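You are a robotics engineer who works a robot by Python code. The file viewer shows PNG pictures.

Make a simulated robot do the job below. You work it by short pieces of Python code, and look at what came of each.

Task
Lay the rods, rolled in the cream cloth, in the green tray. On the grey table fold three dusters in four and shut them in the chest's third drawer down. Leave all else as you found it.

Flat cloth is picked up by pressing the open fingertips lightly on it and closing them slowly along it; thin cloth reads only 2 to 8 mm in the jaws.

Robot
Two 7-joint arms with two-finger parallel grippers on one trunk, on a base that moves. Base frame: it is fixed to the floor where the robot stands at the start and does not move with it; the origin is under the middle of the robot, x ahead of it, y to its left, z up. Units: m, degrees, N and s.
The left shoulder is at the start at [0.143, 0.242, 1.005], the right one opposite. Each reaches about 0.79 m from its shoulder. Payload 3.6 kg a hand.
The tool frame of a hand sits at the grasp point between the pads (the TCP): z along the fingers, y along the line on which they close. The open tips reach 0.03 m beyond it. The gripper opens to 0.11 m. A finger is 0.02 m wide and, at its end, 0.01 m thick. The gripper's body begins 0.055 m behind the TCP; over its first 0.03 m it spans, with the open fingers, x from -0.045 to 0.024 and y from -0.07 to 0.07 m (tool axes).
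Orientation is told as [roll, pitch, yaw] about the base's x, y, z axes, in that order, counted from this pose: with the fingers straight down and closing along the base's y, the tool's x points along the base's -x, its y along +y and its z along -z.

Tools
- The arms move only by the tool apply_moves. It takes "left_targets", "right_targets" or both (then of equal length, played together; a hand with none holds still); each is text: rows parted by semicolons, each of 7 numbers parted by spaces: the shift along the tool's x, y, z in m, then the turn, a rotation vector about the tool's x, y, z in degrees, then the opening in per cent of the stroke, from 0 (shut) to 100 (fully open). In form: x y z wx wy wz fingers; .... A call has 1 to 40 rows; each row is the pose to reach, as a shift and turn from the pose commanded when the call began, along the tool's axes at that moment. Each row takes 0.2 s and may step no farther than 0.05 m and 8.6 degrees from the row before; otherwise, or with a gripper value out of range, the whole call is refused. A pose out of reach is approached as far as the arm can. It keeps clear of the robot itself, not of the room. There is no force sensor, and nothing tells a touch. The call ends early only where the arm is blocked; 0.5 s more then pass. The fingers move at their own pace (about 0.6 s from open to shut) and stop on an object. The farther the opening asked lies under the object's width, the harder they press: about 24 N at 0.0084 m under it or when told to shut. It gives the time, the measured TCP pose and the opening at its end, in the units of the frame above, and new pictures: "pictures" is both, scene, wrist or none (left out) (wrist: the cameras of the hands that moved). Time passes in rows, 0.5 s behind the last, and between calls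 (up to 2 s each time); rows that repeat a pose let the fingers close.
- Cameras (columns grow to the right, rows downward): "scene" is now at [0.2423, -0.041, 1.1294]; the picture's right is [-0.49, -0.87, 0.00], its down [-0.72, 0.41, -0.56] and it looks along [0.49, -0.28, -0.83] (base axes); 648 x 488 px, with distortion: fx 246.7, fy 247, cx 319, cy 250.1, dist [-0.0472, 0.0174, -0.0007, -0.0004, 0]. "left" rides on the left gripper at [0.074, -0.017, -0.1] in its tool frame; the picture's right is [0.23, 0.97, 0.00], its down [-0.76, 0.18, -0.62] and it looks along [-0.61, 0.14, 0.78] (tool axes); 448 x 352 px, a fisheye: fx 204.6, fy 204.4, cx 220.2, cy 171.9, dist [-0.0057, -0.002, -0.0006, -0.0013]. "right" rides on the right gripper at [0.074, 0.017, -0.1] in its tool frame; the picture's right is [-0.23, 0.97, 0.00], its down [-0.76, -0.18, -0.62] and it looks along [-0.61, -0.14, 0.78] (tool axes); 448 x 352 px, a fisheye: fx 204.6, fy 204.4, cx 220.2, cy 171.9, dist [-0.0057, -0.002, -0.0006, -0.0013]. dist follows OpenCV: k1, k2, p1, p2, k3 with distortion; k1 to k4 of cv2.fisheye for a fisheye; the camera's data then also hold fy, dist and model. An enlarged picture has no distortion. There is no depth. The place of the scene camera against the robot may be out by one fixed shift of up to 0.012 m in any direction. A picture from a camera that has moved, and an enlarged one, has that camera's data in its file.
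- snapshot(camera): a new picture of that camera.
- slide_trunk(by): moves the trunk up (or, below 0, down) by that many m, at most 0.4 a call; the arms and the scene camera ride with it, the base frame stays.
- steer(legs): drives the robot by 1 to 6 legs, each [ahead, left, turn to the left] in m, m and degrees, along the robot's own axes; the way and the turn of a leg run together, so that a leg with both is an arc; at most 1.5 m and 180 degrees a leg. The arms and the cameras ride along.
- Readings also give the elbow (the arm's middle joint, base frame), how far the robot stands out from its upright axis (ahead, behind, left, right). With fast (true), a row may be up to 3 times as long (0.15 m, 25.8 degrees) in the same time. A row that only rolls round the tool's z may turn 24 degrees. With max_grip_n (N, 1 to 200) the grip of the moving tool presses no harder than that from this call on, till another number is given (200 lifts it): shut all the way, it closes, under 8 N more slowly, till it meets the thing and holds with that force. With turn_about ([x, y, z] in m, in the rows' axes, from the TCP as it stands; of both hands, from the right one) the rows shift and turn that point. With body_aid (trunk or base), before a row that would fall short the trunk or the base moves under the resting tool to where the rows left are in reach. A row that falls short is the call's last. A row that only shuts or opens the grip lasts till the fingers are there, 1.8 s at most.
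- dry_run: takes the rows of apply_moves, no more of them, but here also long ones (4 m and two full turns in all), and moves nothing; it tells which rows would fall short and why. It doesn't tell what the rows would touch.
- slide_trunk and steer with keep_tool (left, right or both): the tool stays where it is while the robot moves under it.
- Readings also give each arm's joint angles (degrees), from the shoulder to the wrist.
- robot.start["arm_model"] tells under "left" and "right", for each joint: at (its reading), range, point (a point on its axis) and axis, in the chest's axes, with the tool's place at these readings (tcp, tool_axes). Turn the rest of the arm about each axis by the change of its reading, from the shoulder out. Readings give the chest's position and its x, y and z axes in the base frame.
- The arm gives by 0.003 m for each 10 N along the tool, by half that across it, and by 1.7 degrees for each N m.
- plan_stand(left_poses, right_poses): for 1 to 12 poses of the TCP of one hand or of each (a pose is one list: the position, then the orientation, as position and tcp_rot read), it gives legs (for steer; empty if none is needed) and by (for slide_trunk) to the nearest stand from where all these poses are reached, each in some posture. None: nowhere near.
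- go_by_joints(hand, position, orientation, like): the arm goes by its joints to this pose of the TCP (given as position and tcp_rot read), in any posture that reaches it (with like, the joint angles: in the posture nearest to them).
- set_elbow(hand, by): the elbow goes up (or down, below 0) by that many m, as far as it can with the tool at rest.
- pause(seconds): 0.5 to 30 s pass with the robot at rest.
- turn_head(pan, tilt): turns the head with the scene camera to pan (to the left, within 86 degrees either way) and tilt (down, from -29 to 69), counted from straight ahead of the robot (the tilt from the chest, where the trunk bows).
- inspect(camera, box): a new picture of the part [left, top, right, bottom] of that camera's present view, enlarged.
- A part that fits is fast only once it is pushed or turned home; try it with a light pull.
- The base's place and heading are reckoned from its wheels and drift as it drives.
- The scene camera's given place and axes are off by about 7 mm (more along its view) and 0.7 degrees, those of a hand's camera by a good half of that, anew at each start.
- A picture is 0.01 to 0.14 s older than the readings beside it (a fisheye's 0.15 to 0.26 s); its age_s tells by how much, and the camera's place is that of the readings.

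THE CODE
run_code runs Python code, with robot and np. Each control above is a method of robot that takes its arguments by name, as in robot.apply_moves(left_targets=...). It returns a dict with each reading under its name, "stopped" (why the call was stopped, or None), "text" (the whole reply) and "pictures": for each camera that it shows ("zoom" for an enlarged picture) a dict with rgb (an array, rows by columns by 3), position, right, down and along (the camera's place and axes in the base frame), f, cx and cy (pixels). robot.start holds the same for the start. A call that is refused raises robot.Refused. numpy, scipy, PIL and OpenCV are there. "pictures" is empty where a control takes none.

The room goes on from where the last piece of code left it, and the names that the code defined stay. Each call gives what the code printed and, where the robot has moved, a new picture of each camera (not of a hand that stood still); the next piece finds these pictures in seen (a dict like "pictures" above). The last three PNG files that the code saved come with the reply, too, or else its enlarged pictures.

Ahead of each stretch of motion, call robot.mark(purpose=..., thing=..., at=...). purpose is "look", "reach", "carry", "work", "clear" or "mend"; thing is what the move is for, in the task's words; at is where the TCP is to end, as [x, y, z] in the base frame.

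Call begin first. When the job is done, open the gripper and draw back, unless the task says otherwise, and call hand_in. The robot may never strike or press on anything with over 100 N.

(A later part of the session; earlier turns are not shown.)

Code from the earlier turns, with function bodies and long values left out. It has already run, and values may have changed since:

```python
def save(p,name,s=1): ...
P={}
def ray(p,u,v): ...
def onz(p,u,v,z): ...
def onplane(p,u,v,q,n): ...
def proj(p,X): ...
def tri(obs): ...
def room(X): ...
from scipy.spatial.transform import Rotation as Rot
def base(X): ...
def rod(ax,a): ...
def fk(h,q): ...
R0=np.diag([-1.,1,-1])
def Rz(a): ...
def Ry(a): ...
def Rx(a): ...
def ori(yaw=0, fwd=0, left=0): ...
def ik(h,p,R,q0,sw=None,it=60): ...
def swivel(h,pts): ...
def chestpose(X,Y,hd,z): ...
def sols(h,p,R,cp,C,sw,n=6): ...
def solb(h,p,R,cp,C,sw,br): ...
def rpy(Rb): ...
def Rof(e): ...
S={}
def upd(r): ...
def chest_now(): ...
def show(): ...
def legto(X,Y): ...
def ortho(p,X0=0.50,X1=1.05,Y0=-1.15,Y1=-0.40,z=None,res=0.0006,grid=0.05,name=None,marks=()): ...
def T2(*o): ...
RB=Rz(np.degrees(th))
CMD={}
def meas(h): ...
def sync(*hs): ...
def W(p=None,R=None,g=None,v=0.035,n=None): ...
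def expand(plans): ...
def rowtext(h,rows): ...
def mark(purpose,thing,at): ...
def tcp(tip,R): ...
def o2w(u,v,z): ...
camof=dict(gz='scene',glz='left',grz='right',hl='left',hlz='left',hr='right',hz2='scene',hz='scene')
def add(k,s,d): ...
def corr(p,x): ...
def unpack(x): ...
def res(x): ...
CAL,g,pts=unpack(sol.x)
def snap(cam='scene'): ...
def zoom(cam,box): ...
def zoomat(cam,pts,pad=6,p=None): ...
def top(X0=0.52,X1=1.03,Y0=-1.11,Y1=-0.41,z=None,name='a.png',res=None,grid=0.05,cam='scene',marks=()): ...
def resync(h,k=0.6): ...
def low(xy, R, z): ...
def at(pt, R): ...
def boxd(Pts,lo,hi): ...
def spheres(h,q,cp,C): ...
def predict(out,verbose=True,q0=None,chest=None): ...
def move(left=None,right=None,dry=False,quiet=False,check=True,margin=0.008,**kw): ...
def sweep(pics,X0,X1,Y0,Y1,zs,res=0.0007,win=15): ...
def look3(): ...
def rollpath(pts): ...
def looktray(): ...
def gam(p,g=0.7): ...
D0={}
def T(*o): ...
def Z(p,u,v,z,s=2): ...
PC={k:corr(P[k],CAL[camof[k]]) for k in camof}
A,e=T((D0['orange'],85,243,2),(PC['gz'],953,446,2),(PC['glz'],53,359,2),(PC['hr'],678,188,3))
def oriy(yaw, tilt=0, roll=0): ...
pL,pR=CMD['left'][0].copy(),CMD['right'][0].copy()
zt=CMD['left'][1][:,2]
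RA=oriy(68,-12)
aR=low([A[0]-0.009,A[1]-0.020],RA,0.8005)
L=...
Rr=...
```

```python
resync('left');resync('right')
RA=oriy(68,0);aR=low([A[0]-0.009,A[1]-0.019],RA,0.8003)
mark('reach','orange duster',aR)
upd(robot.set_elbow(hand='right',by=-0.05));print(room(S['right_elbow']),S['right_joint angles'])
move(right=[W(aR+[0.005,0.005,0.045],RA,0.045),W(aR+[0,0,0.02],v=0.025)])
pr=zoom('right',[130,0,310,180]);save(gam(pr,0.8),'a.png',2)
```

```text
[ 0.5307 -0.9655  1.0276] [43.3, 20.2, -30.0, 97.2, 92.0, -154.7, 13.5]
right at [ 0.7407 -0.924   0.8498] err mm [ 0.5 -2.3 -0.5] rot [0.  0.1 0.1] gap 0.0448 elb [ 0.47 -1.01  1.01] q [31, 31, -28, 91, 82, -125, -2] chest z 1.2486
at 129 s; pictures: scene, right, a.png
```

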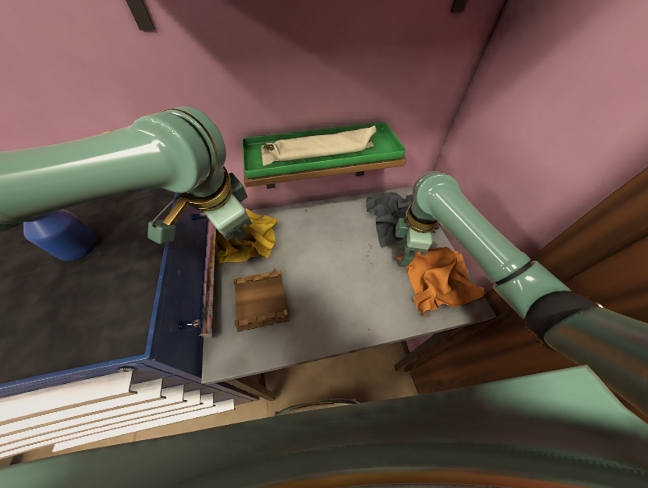

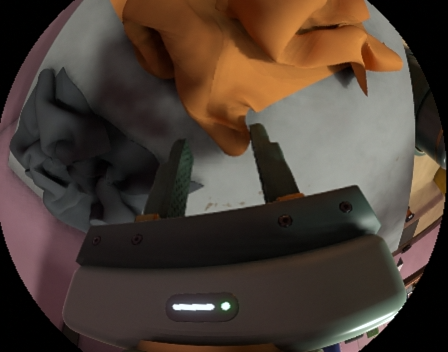

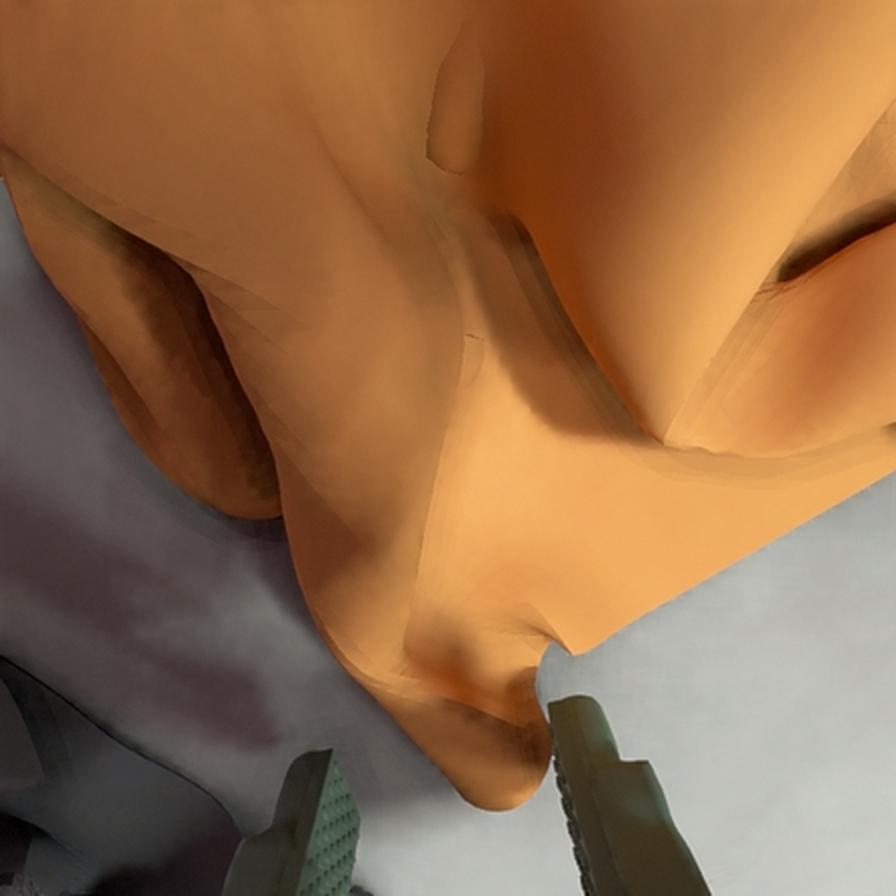

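```python
resync('right')
def pinch_rows(p,g0,R=None,n=None):
    n=n or max(3,int(round(g0/0.007)))
    return [W(p,R,n=2),W(g=0.004,n=n),W(g=0.0,n=1),W(n=1)]
move(right=pinch_rows(aR,0.045))
assert S['right_finger_gap']>0.0008
RA2=oriy(72,0);eR=low([0.79,-0.635],RA2,0.806)
mark('carry','orange duster',eR)
move(right=[W(aR+[0,0.015,0.035],v=0.025),W([0.76,-0.80,0.885],v=0.03),W([0.785,-0.66,0.865],RA2,v=0.03),W(eR,v=0.02)])
top(0.54,0.92,-1.10,-0.56);save(gam(snap('right'),0.8),'b.png',2);save(gam(snap('left'),0.8),'c.png',2)
```

```text
right at [ 0.7421 -0.9223  0.8311] err mm [ 1.9 -0.6  0.8] rot [-0.2  0.1 -0.4] gap 0.0025 elb [ 0.47 -1.    1.  ] q [30, 29, -28, 88, 78, -122, -5] chest z 1.2486
right at [ 0.7935 -0.6371  0.8372] err mm [ 3.5 -2.1  1.2] rot [-0.1 -0.2 -0.1] gap 0.0025 elb [ 0.56 -0.82  1.04] q [50, -7, -49, 57, 65, -113, 6] chest z 1.2487
a.png X=0.920-v*0.000432 Y=-0.560-u*0.000432
at 136 s; pictures: scene, right, a.png, b.png, c.png
```

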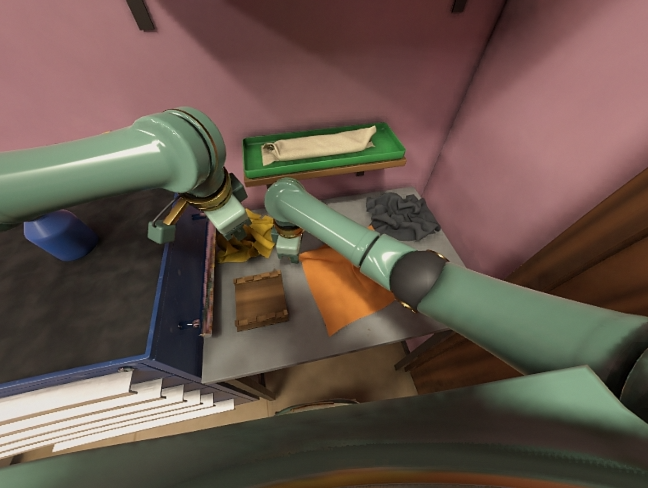

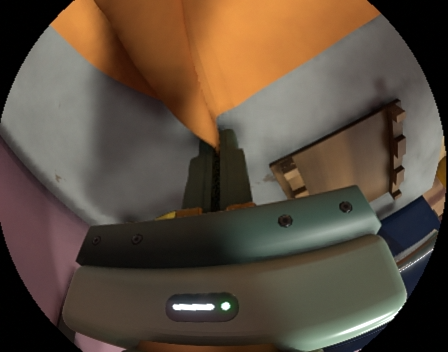

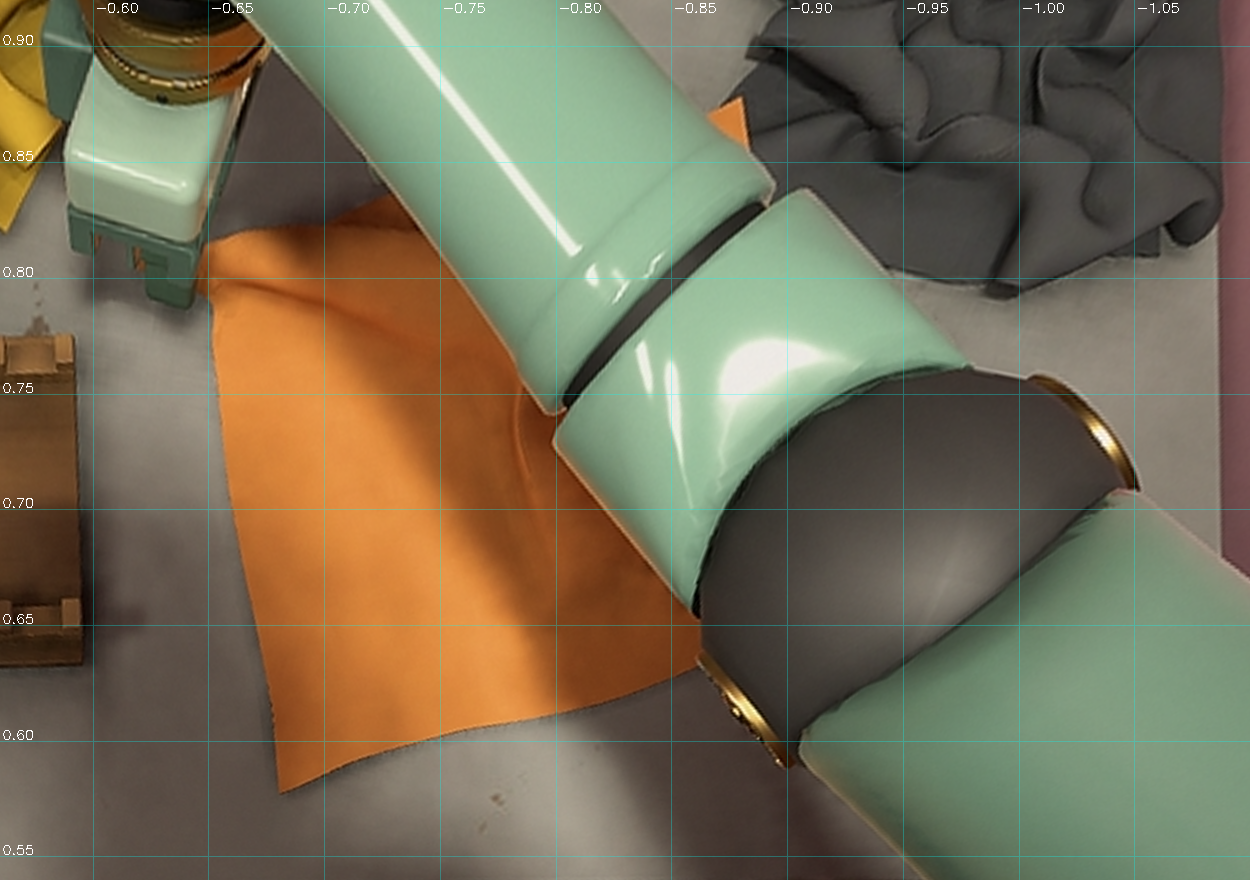

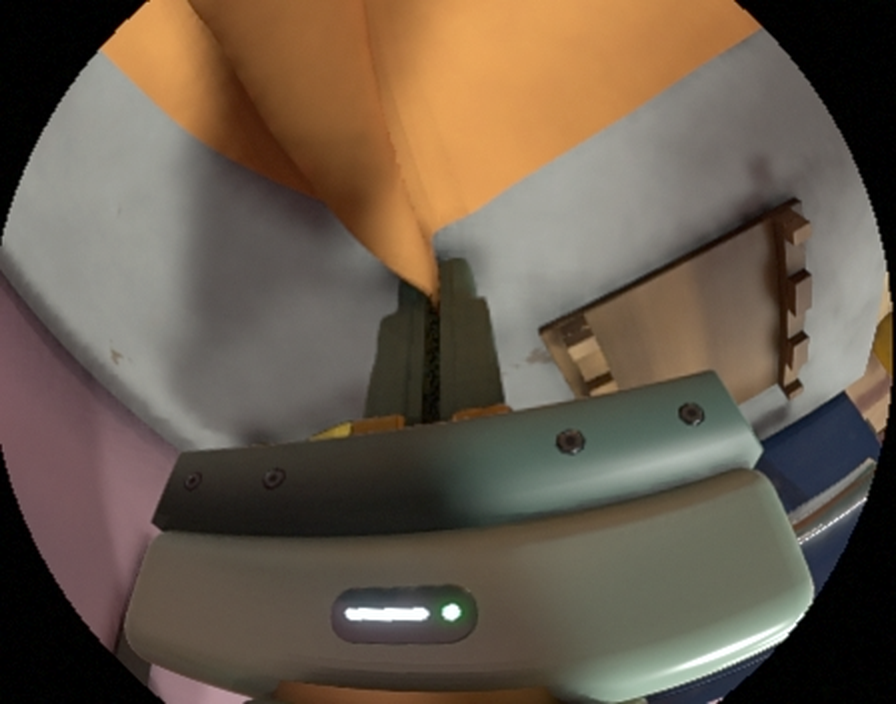

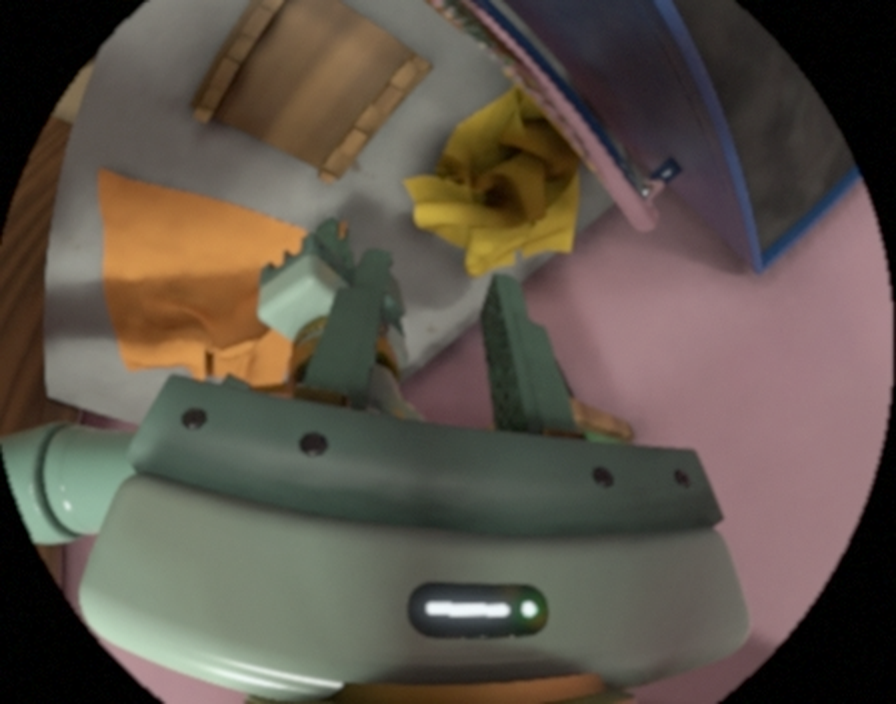

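```python
resync('right');eR=CMD['right'][0].copy()
mark('reach','orange duster',[0.66,-0.93,0.90])
move(right=[W(g=0.03,n=2),W(eR+[0,0,0.035],v=0.02),W([0.74,-0.78,0.92],oriy(55,10),0.04),W([0.65,-0.92,0.92],oriy(25,20))])
pa=top(0.54,0.92,-1.05,-0.56);save(gam(snap('right'),0.8),'b.png',2)
```

```text
tight {('right', 'door'): (0.022, 'upper', 13), ('right', 'shelf'): (0.024, 'hand', 3)}
right at [ 0.6484 -0.9137  0.9209] err mm [-1.6  6.3  0.9] rot [ 0.   0.1 -0.2] gap 0.0395 elb [ 0.34 -1.03  0.99] q [2, 34, -4, 130, 80, -120, 40] chest z 1.2491
a.png X=0.920-v*0.000400 Y=-0.560-u*0.000400
at 141 s; pictures: scene, right, a.png, b.png
```

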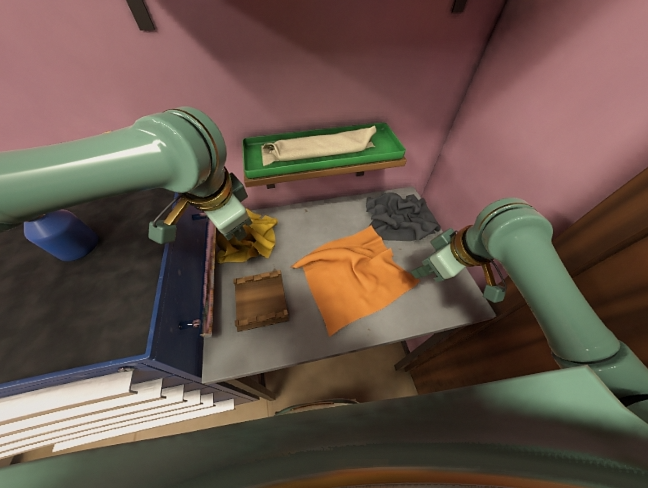

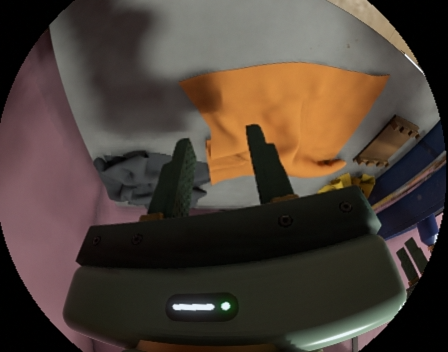

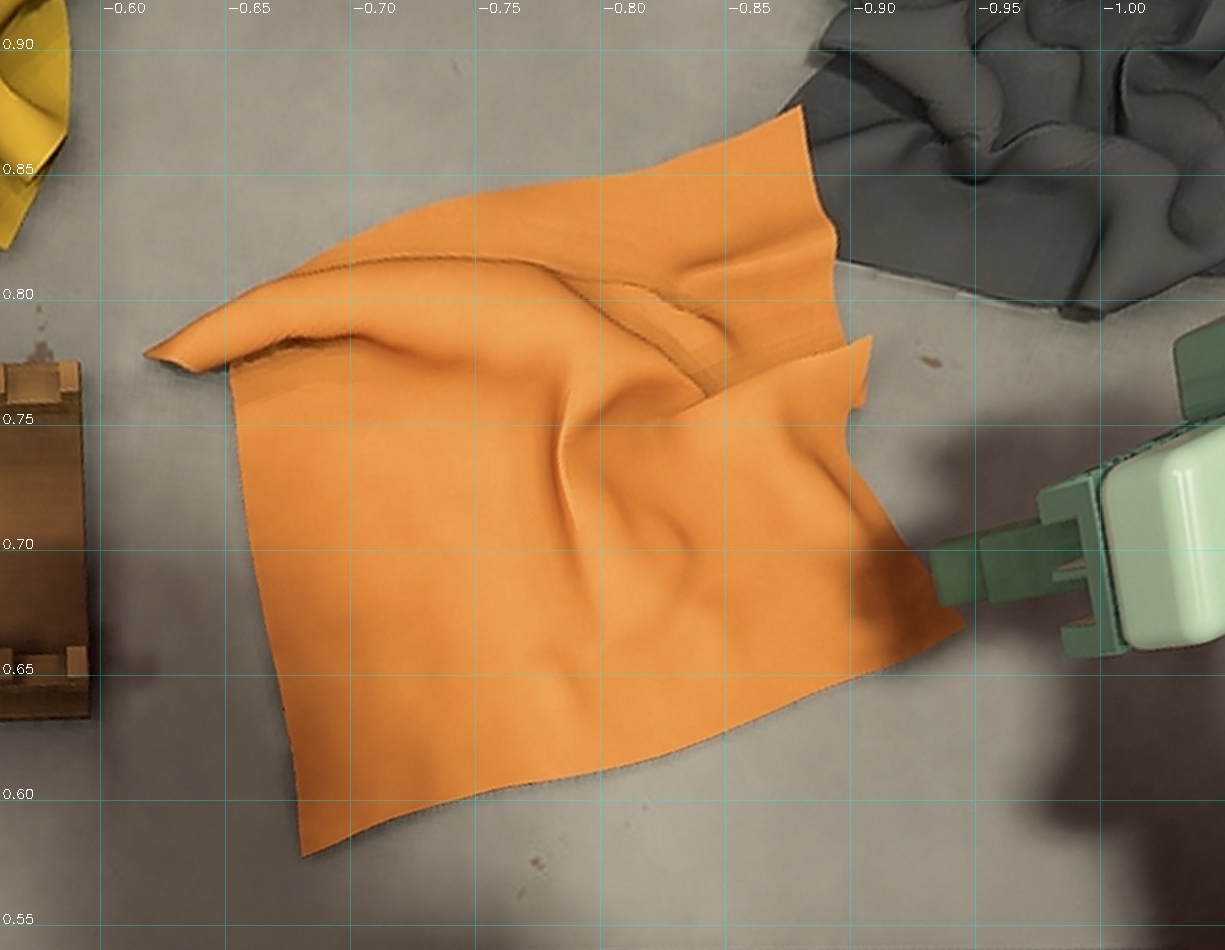

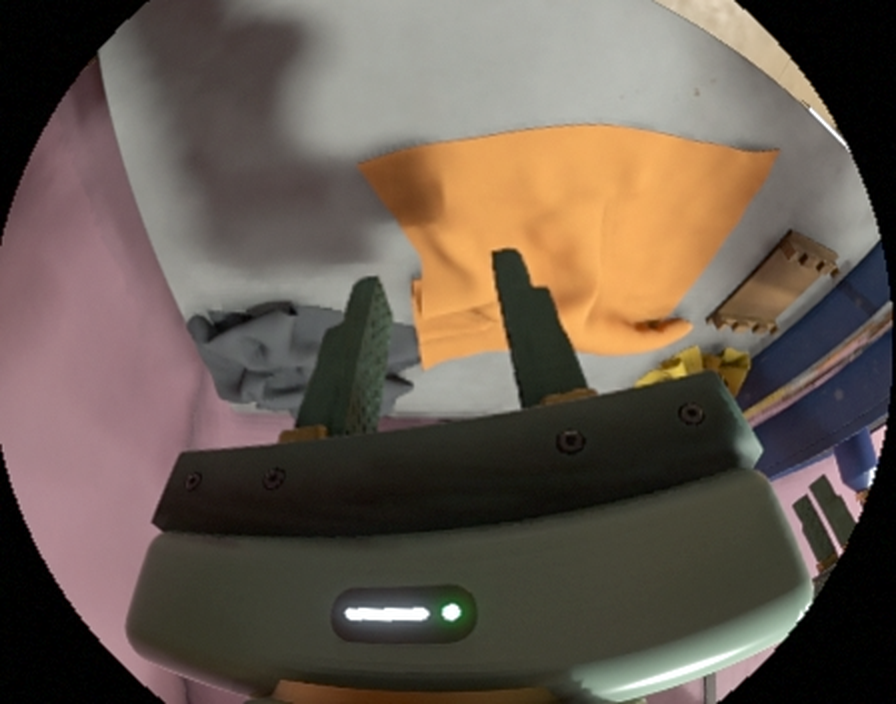

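```python
show()
cp,C=chest_now();print(room(C@fk('right',S['right_joint angles'])[0]+cp),CMD['right'][0])
pr=snap('right');print(Z(pr,359,163,0.801),Z(pr,779,150,0.801))
B=np.array([0.92-857*0.0004,-0.56-302*0.0004]);Cc=np.array([0.92-625*0.0004,-0.56-965*0.0004]);print(B,Cc,np.linalg.norm(B-Cc))
```

```text
t 140.5 stop None base [ 0.2966 -0.6152] -3.2 chest [ 0.3289 -0.6155  1.2491] out [0.492, 0.309, 0.452, 0.49]
  left [ 0.7502 -0.5295  1.0318] z [ 0.31 -0.   -0.95] y [0.82 0.5  0.26] gap 0.0357 elb [ 0.643 -0.246  1.198] q [85.0, 34.0, -84.0, 117.0, 101.0, -113.0, 62.0] sw 85
  right [ 0.6484 -0.9137  0.9209] z [ 0.31  0.14 -0.94] y [-0.42  0.91  0.  ] gap 0.0395 elb [ 0.338 -1.033  0.99 ] q [2.0, 34.0, -4.0, 130.0, 80.0, -120.0, 40.0] sw 38
[ 0.6488 -0.9157  0.9205] [ 0.65 -0.92  0.92]
[ 0.6687 -0.9448  0.801 ] [ 0.578  -0.6846  0.801 ]
[ 0.5772 -0.6808] [ 0.67  -0.946] 0.280967756157179
at 141 s; pictures: none, as the robot has not moved
```

```python
def resync(h,k=0.4):
    p,R=meas(h);CMD[h][0]=CMD[h][0]+k*(p-CMD[h][0])
    CMD[h][1]=Rot.from_rotvec(k*Rot.from_matrix(R@CMD[h][1].T).as_rotvec()).as_matrix()@CMD[h][1]
resync('right',0.8)
def u2(a): return np.array([np.cos(np.radians(a)),np.sin(np.radians(a))])
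def tipW(x,y,z,R,**k): return W(tcp([x,y,z],R),R,**k)
def simulate(plans,zc,sw,start):
    # offline: follow plans from given start poses at another trunk height
    x,y,hd=S['robot x, y, heading'];b=room([x,y,0]);f=max((1.341-zc)/(0.3303),-0.15)
    cp=base(np.array([b[0],b[1],zc])+Rz(hd+15)@[0.015+f*0.07+0.04*max(f,0)**2,0,0]);C=Rz(hd)@Ry(2.6+f*12+5.6*max(f,0)**2)
    old={h:list(CMD[h]) for h in CMD};q0={}
    for h in start:
        CMD[h]=[np.array(start[h][0]),start[h][1],0.0]
        q0[h],ok=ik(h,C.T@(base(start[h][0])-cp),C.T@RB@start[h][1],S[h+'_joint angles'],sw[h],100);print(h,ok,q0[h].round())
    out=expand(plans);CMD.update(old);predict(out,True,q0,(cp,C))
RLp=oriy(-30,0);RRp=oriy(72,0)
bL=low(B+[0.0005,-0.002]+0.024*u2(-30),RLp,0.8005);bR=low(Cc+[-0.0005,0.0005]+0.024*u2(72),RRp,0.8005)
yc=-0.765;hw=0.118
def pair(x,z,tl,**k):
    a,b=ori(-45,tl),ori(45,tl);return tipW(x,yc+hw,z,a,**k),tipW(x,yc-hw,z,b,**k)
for X0 in(0.66,0.70):
  for zc in(1.38,1.44):
    seq=[pair(X0-0.02,0.92,12),pair(X0-0.01,1.085,30),pair(X0+0.14,0.93,20),pair(X0+0.02,0.81,0)]
    print(X0,zc);simulate(dict(left=[s[0] for s in seq],right=[s[1] for s in seq]),zc,dict(left=75,right=25),dict(left=(bL,RLp),right=(bR,RRp)))
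```

```text
0.66 1.38
left True [  48.   -6. -106.   61.   75.  -75.   76.]
right True [ 13.  15. -14.  73.  48. -98. -37.]
 pred left 21 rows bad [] elbow [ 0.57 -0.43  1.18] [ 0.65 -0.37  1.34] q [52, -2, -108, 54, 71, -115, 45] [85, 10, -101, 119, 88, -72, 113]
 pred right 21 rows bad [] elbow [ 0.31 -0.94  1.07] [ 0.44 -0.86  1.1 ] q [-4, 0, -11, 75, 41, -146, -27] [21, 15, 3, 141, 62, -100, 9]
0.66 1.44
left True [  41.  -15. -109.   35.   75.  -61.   59.]
right True [ 18.  13. -16.  53.  41. -80. -47.]
 pred left 21 rows bad [] elbow [ 0.52 -0.5   1.22] [ 0.64 -0.38  1.36] q [45, -16, -114, 20, 67, -108, 22] [78, 7, -103, 113, 85, -58, 110]
 pred right 21 rows bad [] elbow [ 0.29 -0.93  1.13] [ 0.44 -0.89  1.16] q [-8, 6, -13, 57, 33, -119, -35] [21, 13, 0, 135, 46, -85, -3]
0.7 1.38
left True [  48.   -6. -106.   61.   75.  -75.   76.]
right True [ 13.  15. -14.  73.  48. -98. -37.]
 pred left 22 rows bad [] elbow [ 0.57 -0.46  1.18] [ 0.65 -0.37  1.34] q [52, -7, -106, 38, 73, -109, 32] [84, 10, -98, 113, 85, -70, 102]
 pred right 22 rows bad [] elbow [ 0.35 -0.94  1.07] [ 0.48 -0.86  1.12] q [4, 0, -12, 64, 39, -143, -29] [29, 15, 2, 134, 58, -95, 7]
  tight {('left', 'shelf'): (0.015, 'hand', 16), ('right', 'shelf'): (0.015, 'hand', 16)}
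0.7 1.44
left True [  41.  -15. -109.   35.   75.  -61.   59.]
right True [ 18.  13. -16.  53.  41. -80. -47.]
 pred left 22 rows bad [19, 20, 21] elbow [ 0.54 -0.5   1.22] [ 0.64 -0.38  1.37] q [46, -16, -112, 17, 68, -102, 19] [79, 8, -100, 108, 85, -57, 100]
 pred right 22 rows bad [] elbow [ 0.33 -0.92  1.13] [ 0.48 -0.88  1.18] q [-1, 4, -14, 41, 32, -119, -38] [29, 13, 0, 127, 45, -78, -4]
  tight {('left', 'shelf'): (0.015, 'hand', 16), ('right', 'shelf'): (0.015, 'hand', 16)}
at 141 s; pictures: none, as the robot has not moved
```

```python
mark('reach','orange duster',bR)
upd(robot.set_elbow(hand='right',by=-0.03));print(room(S['right_elbow']),S['right_joint angles'])
move(left=[W([0.65,-0.63,0.93],oriy(-40,5),0.034),W(bL+[0,0,0.025],RLp)],right=[W([0.67,-0.918,0.88],oriy(55,6),0.034),W(bR+[0,0,0.025],RRp)])
show()
```

```text
[ 0.3359 -0.991   0.9605] [2.1, 24.7, 1.9, 130.0, 81.1, -129.9, 37.5]
left at [ 0.5977 -0.6949  0.8547] err mm [-0.8 -0.1 -0.8] rot [0.1 0.  0.2] gap 0.0343 elb [ 0.63 -0.41  1.09] q [65, 2, -98, 96, 91, -103, 103] chest z 1.2486
right at [ 0.6751 -0.9247  0.8539] err mm [-1.8 -2.  -1.6] rot [-0.2 -0.  -0.1] gap 0.0334 elb [ 0.4  -1.    0.98] q [16, 28, -15, 107, 84, -139, 0] chest z 1.2486
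t 143.5 stop None base [ 0.2966 -0.6152] -3.2 chest [ 0.3289 -0.6156  1.2486] out [0.46, 0.309, 0.299, 0.452]
  left [ 0.5977 -0.6949  0.8547] z [-0.  0. -1.] y [0.5  0.87 0.  ] gap 0.0343 elb [ 0.628 -0.408  1.088] q [65.0, 2.0, -98.0, 96.0, 91.0, -103.0, 103.0] sw 77
  right [ 0.6751 -0.9247  0.8539] z [ 0. -0. -1.] y [-0.95  0.31 -0.  ] gap 0.0334 elb [ 0.405 -0.999  0.976] q [16.0, 28.0, -15.0, 107.0, 84.0, -139.0, -0.0] sw 34
at 143 s; pictures: scene, right, left
```

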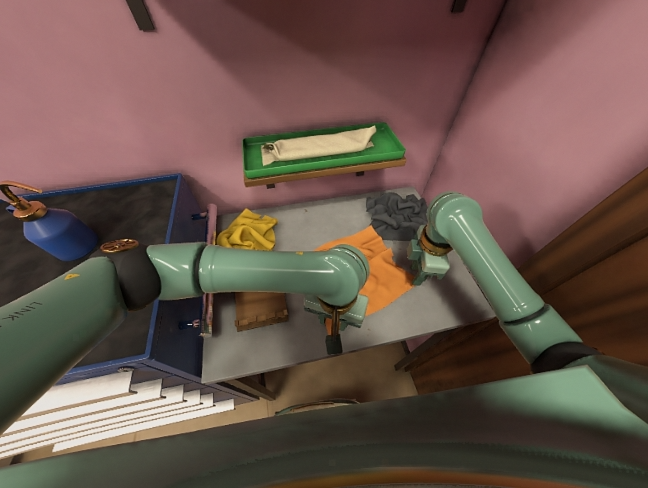

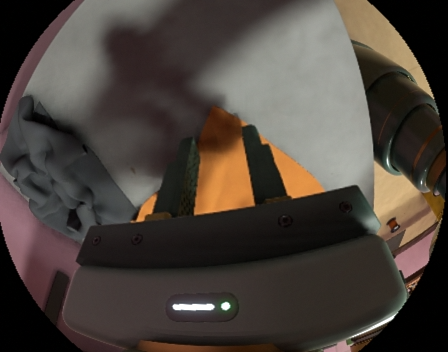

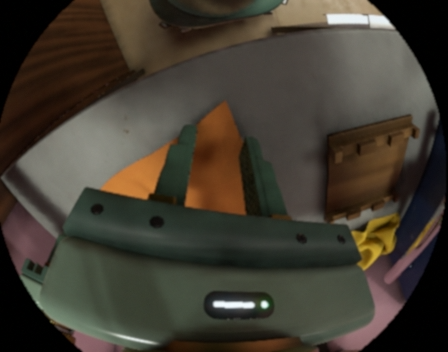

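```python
upd(robot.slide_trunk(by=0.06,keep_tool='both'));show()
assert room(S['right_elbow'])[1]>-1.02
upd(robot.slide_trunk(by=0.08,keep_tool='both'));show();resync('left',0.7);resync('right',0.7)
pl,pr=zoom('left',[170,70,290,190]),zoom('right',[160,70,280,190]);save(gam(pl),'a.png',2);save(gam(pr),'b.png',2)
```

```text
t 145.0 stop None base [ 0.2966 -0.6152] -3.2 chest [ 0.3149 -0.6143  1.3086] out [0.46, 0.309, 0.298, 0.431]
  left [ 0.597  -0.6944  0.855 ] z [-0. -0. -1.] y [ 0.5   0.87 -0.  ] gap 0.0343 elb [ 0.594 -0.413  1.117] q [57.0, 1.0, -99.0, 85.0, 82.0, -94.0, 93.0] sw 73
  right [ 0.6752 -0.9243  0.8534] z [-0.  0. -1.] y [-0.95  0.31  0.  ] gap 0.0334 elb [ 0.392 -0.982  1.029] q [14.0, 24.0, -16.0, 95.0, 68.0, -122.0, -16.0] sw 32
t 146.9 stop None base [ 0.2966 -0.6152] -3.2 chest [ 0.3024 -0.6142  1.388 ] out [0.461, 0.309, 0.298, 0.414]
  left [ 0.5981 -0.6948  0.8551] z [-0. -0. -1.] y [ 0.5   0.87 -0.  ] gap 0.0343 elb [ 0.553 -0.436  1.17 ] q [48.0, -4.0, -101.0, 66.0, 74.0, -81.0, 78.0] sw 70
  right [ 0.6766 -0.9258  0.8544] z [-0.  0. -1.] y [-0.95  0.31  0.  ] gap 0.0334 elb [ 0.395 -0.966  1.106] q [15.0, 21.0, -21.0, 76.0, 55.0, -99.0, -31.0] sw 34
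at 147 s; pictures: scene, a.png, b.png
```

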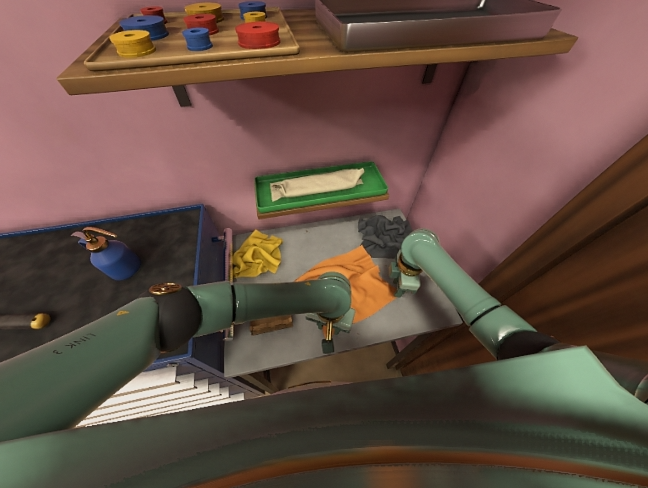

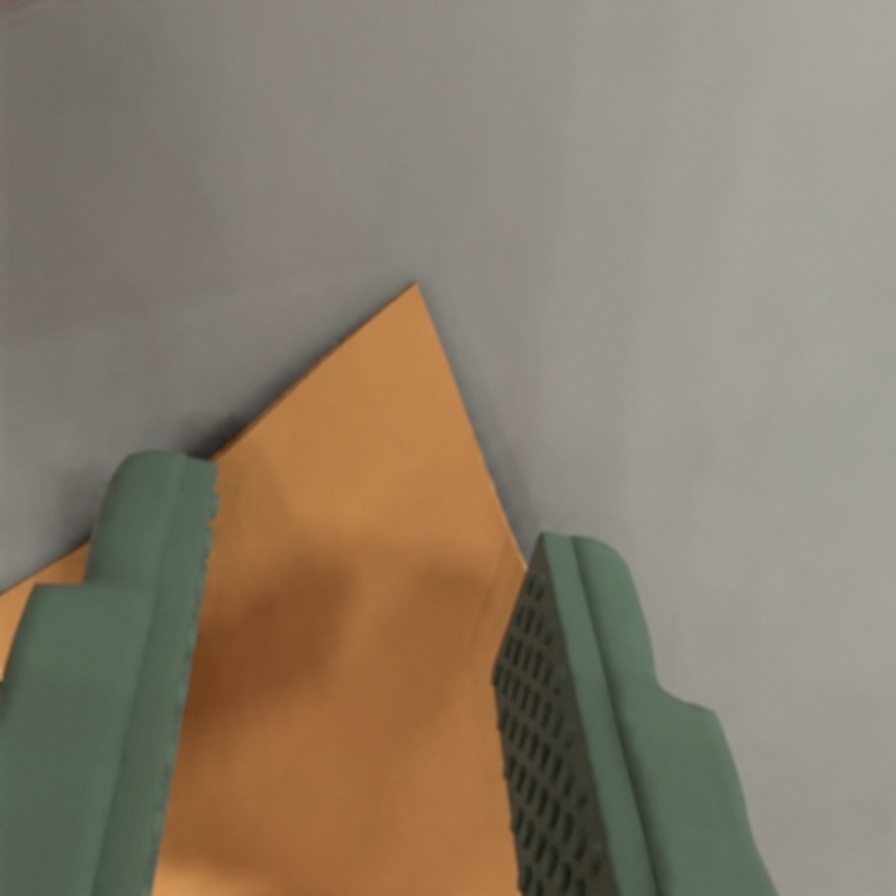

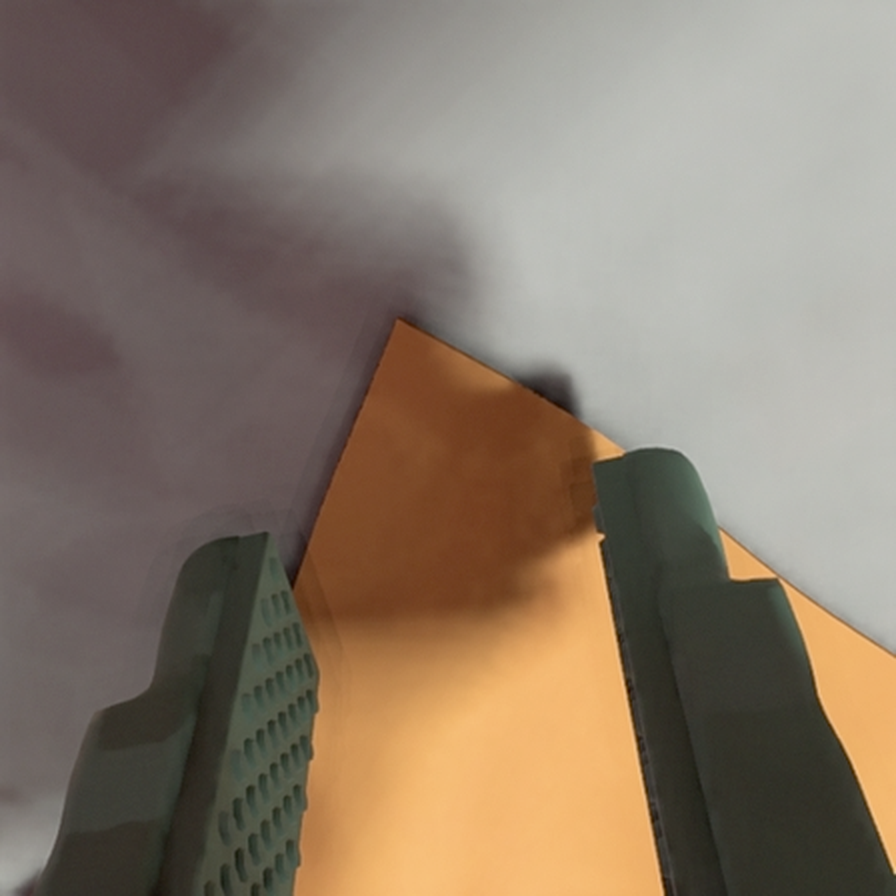

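```python
def corner(p,c,e1,e2,z=0.8015):
    c,e1,e2=[Z(p,*x,z)[:2] for x in(c,e1,e2)];a=(e1-c)/np.linalg.norm(e1-c);b=(e2-c)/np.linalg.norm(e2-c)
    hd=np.degrees(np.arctan2(*(a+b)[::-1]));print('corner',c,'bisector',round(hd),'angle',round(np.degrees(np.arccos(a@b))));return c,hd
cB,hB=corner(pl,(417,283),(218,455),(527,570));cC,hC=corner(pr,(398,318),(296,585),(622,452))
bL=low(cB+0.025*u2(hB),RLp,0.8003);bR=low(cC+0.025*u2(hC),RRp,0.8003);print(bL,bR)
d=(bR-bL);d/=np.linalg.norm(d)
def two_pinch(bL,bR,sh=0.005,n=5):
    d=(bR-bL);d/=np.linalg.norm(d)
    return [W(bL,n=3),W(bL+sh*d,g=0.004,n=n),W(g=0.0,n=1),W(n=1)],[W(bR,n=3),W(bR-sh*d,g=0.004,n=n),W(g=0.0,n=1),W(n=1)]
L,Rr=two_pinch(bL,bR);move(left=L,right=Rr)
print(np.linalg.norm(CMD['left'][0]-CMD['right'][0]))
assert min(S['left_finger_gap'],S['right_finger_gap'])>0.0008
yc=-0.765;hw=0.116;X0=0.665
mark('work','orange duster',[X0,yc-hw,1.11])
m=np.array([0.64,-0.79]);dd=u2(-79)*hw
a,b=ori(-37,5),ori(58,5);s=pair(X0-0.015,0.97,18,v=0.035)
move(left=[tipW(*(m-dd),0.88,a,v=0.025),s[0]],right=[tipW(*(m+dd),0.88,b,v=0.025),s[1]])
def looks(box):
    X0_,X1,Y0,Y1,Z0,Z1=box
    p=zoomat('scene',[[x,y,z] for x in(X0_,X1) for y in(Y0,Y1) for z in(Z0,Z1)]);save(gam(p,0.85),'a.png',2)
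    l,r=snap('left'),snap('right');save(np.hstack([gam(l),gam(r)]),'b.png',1.6);return p,l,r
looks((0.6,0.85,-0.92,-0.6,0.8,1.0));
```

```text
corner [ 0.58   -0.6809] bisector -30 angle 71
corner [ 0.6706 -0.9466] bisector 77 angle 80
[ 0.6015 -0.6936  0.8303] [ 0.6761 -0.9222  0.8303]
left at [ 0.6022 -0.6976  0.8308] err mm [-0.9  0.7  0.5] rot [-0.  0. -0.] gap 0.0022 elb [ 0.54 -0.45  1.16] q [45, -7, -101, 56, 72, -76, 72] chest z 1.3883
right at [ 0.674  -0.9178  0.8309] err mm [-0.5 -0.4  0.6] rot [-0.2 -0.2 -0.1] gap 0.0016 elb [ 0.4  -0.96  1.11] q [15, 20, -23, 72, 52, -94, -33] chest z 1.3883
0.23053133717335844
left at [ 0.6395 -0.6501  0.9991] err mm [-1.3 -1.1  0.6] rot [0.2 0.1 0.3] gap 0.0022 elb [ 0.61 -0.37  1.24] q [65, 9, -102, 102, 74, -102, 91] chest z 1.3896
right at [ 0.6375 -0.8822  0.9997] err mm [-3.2 -1.2  1.2] rot [ 0.3 -0.1 -0.1] gap 0.002 elb [ 0.31 -0.95  1.09] q [-2, 18, -10, 122, 54, -118, 10] chest z 1.3896
at 152 s; pictures: scene, right, left, a.png, b.png
```

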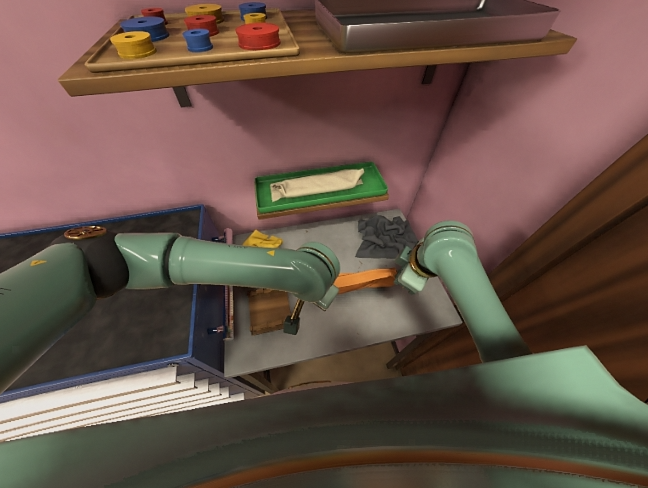

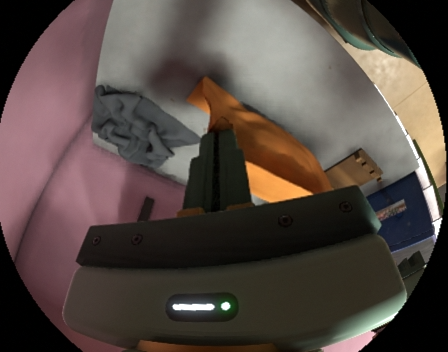

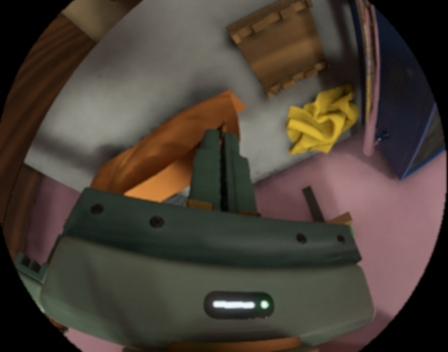

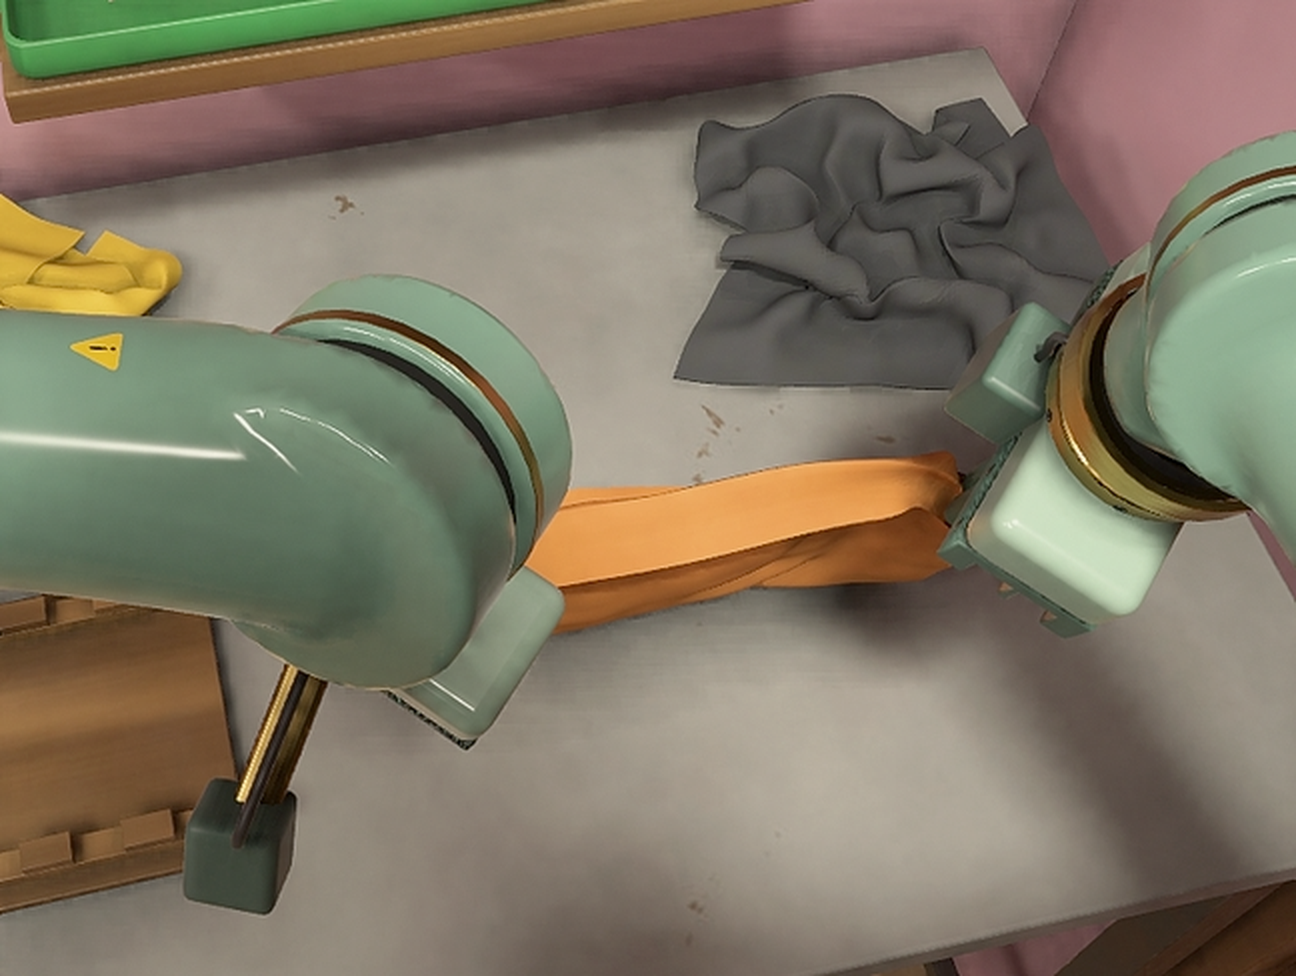

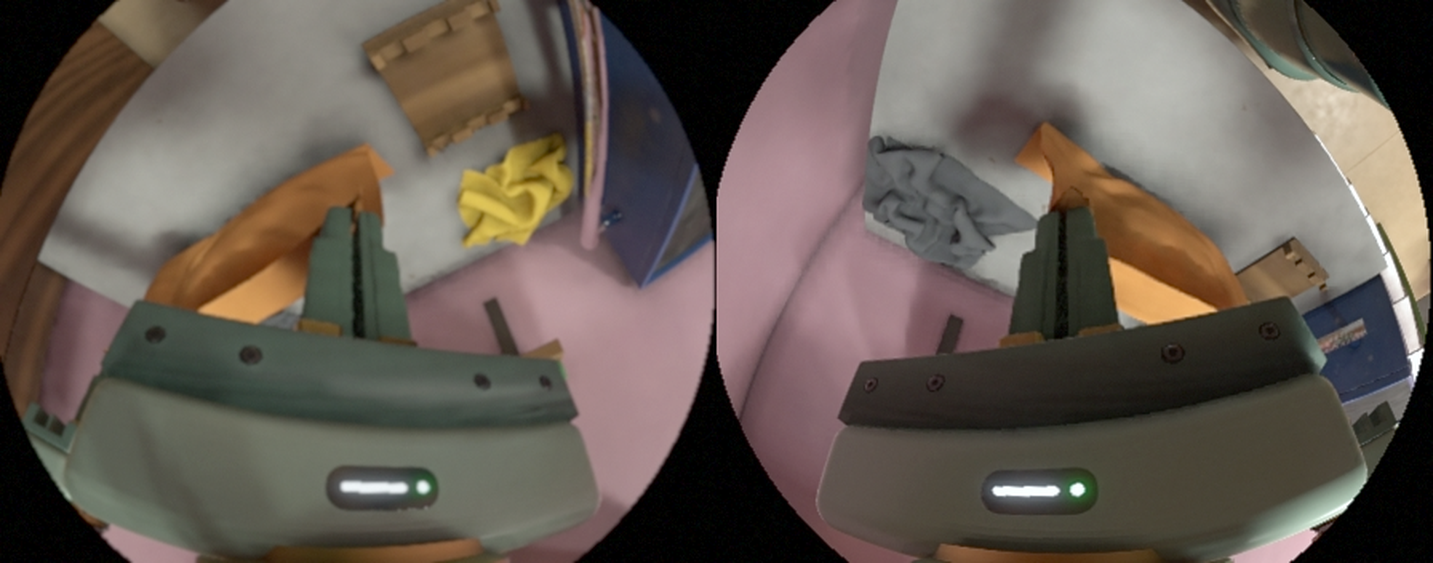

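```python
resync('left');resync('right');hw=0.119
s=pair(X0-0.02,1.085,28,v=0.03)
move(left=[s[0]],right=[s[1]])
p,l,r=looks((0.6,0.8,-0.92,-0.6,0.8,1.05))
zl,zr=zoom('left',[120,50,280,190]),zoom('right',[170,40,330,190]);save(np.hstack([gam(zl),gam(zr)]),'b.png',1.6)
```

```text
left at [ 0.6303 -0.6461  1.1132] err mm [-0.6 -0.1  1.7] rot [-0.4  0.  -0. ] gap 0.0021 elb [ 0.64 -0.37  1.31] q [78, 8, -101, 119, 88, -120, 111] chest z 1.3891
right at [ 0.6321 -0.883   1.1097] err mm [ 1.2  1.  -1.8] rot [ 0.  -0.1  0.5] gap 0.0023 elb [ 0.33 -0.94  1.09] q [1, 16, -4, 140, 69, -140, 22] chest z 1.3891
at 156 s; pictures: scene, right, left, a.png, b.png
```

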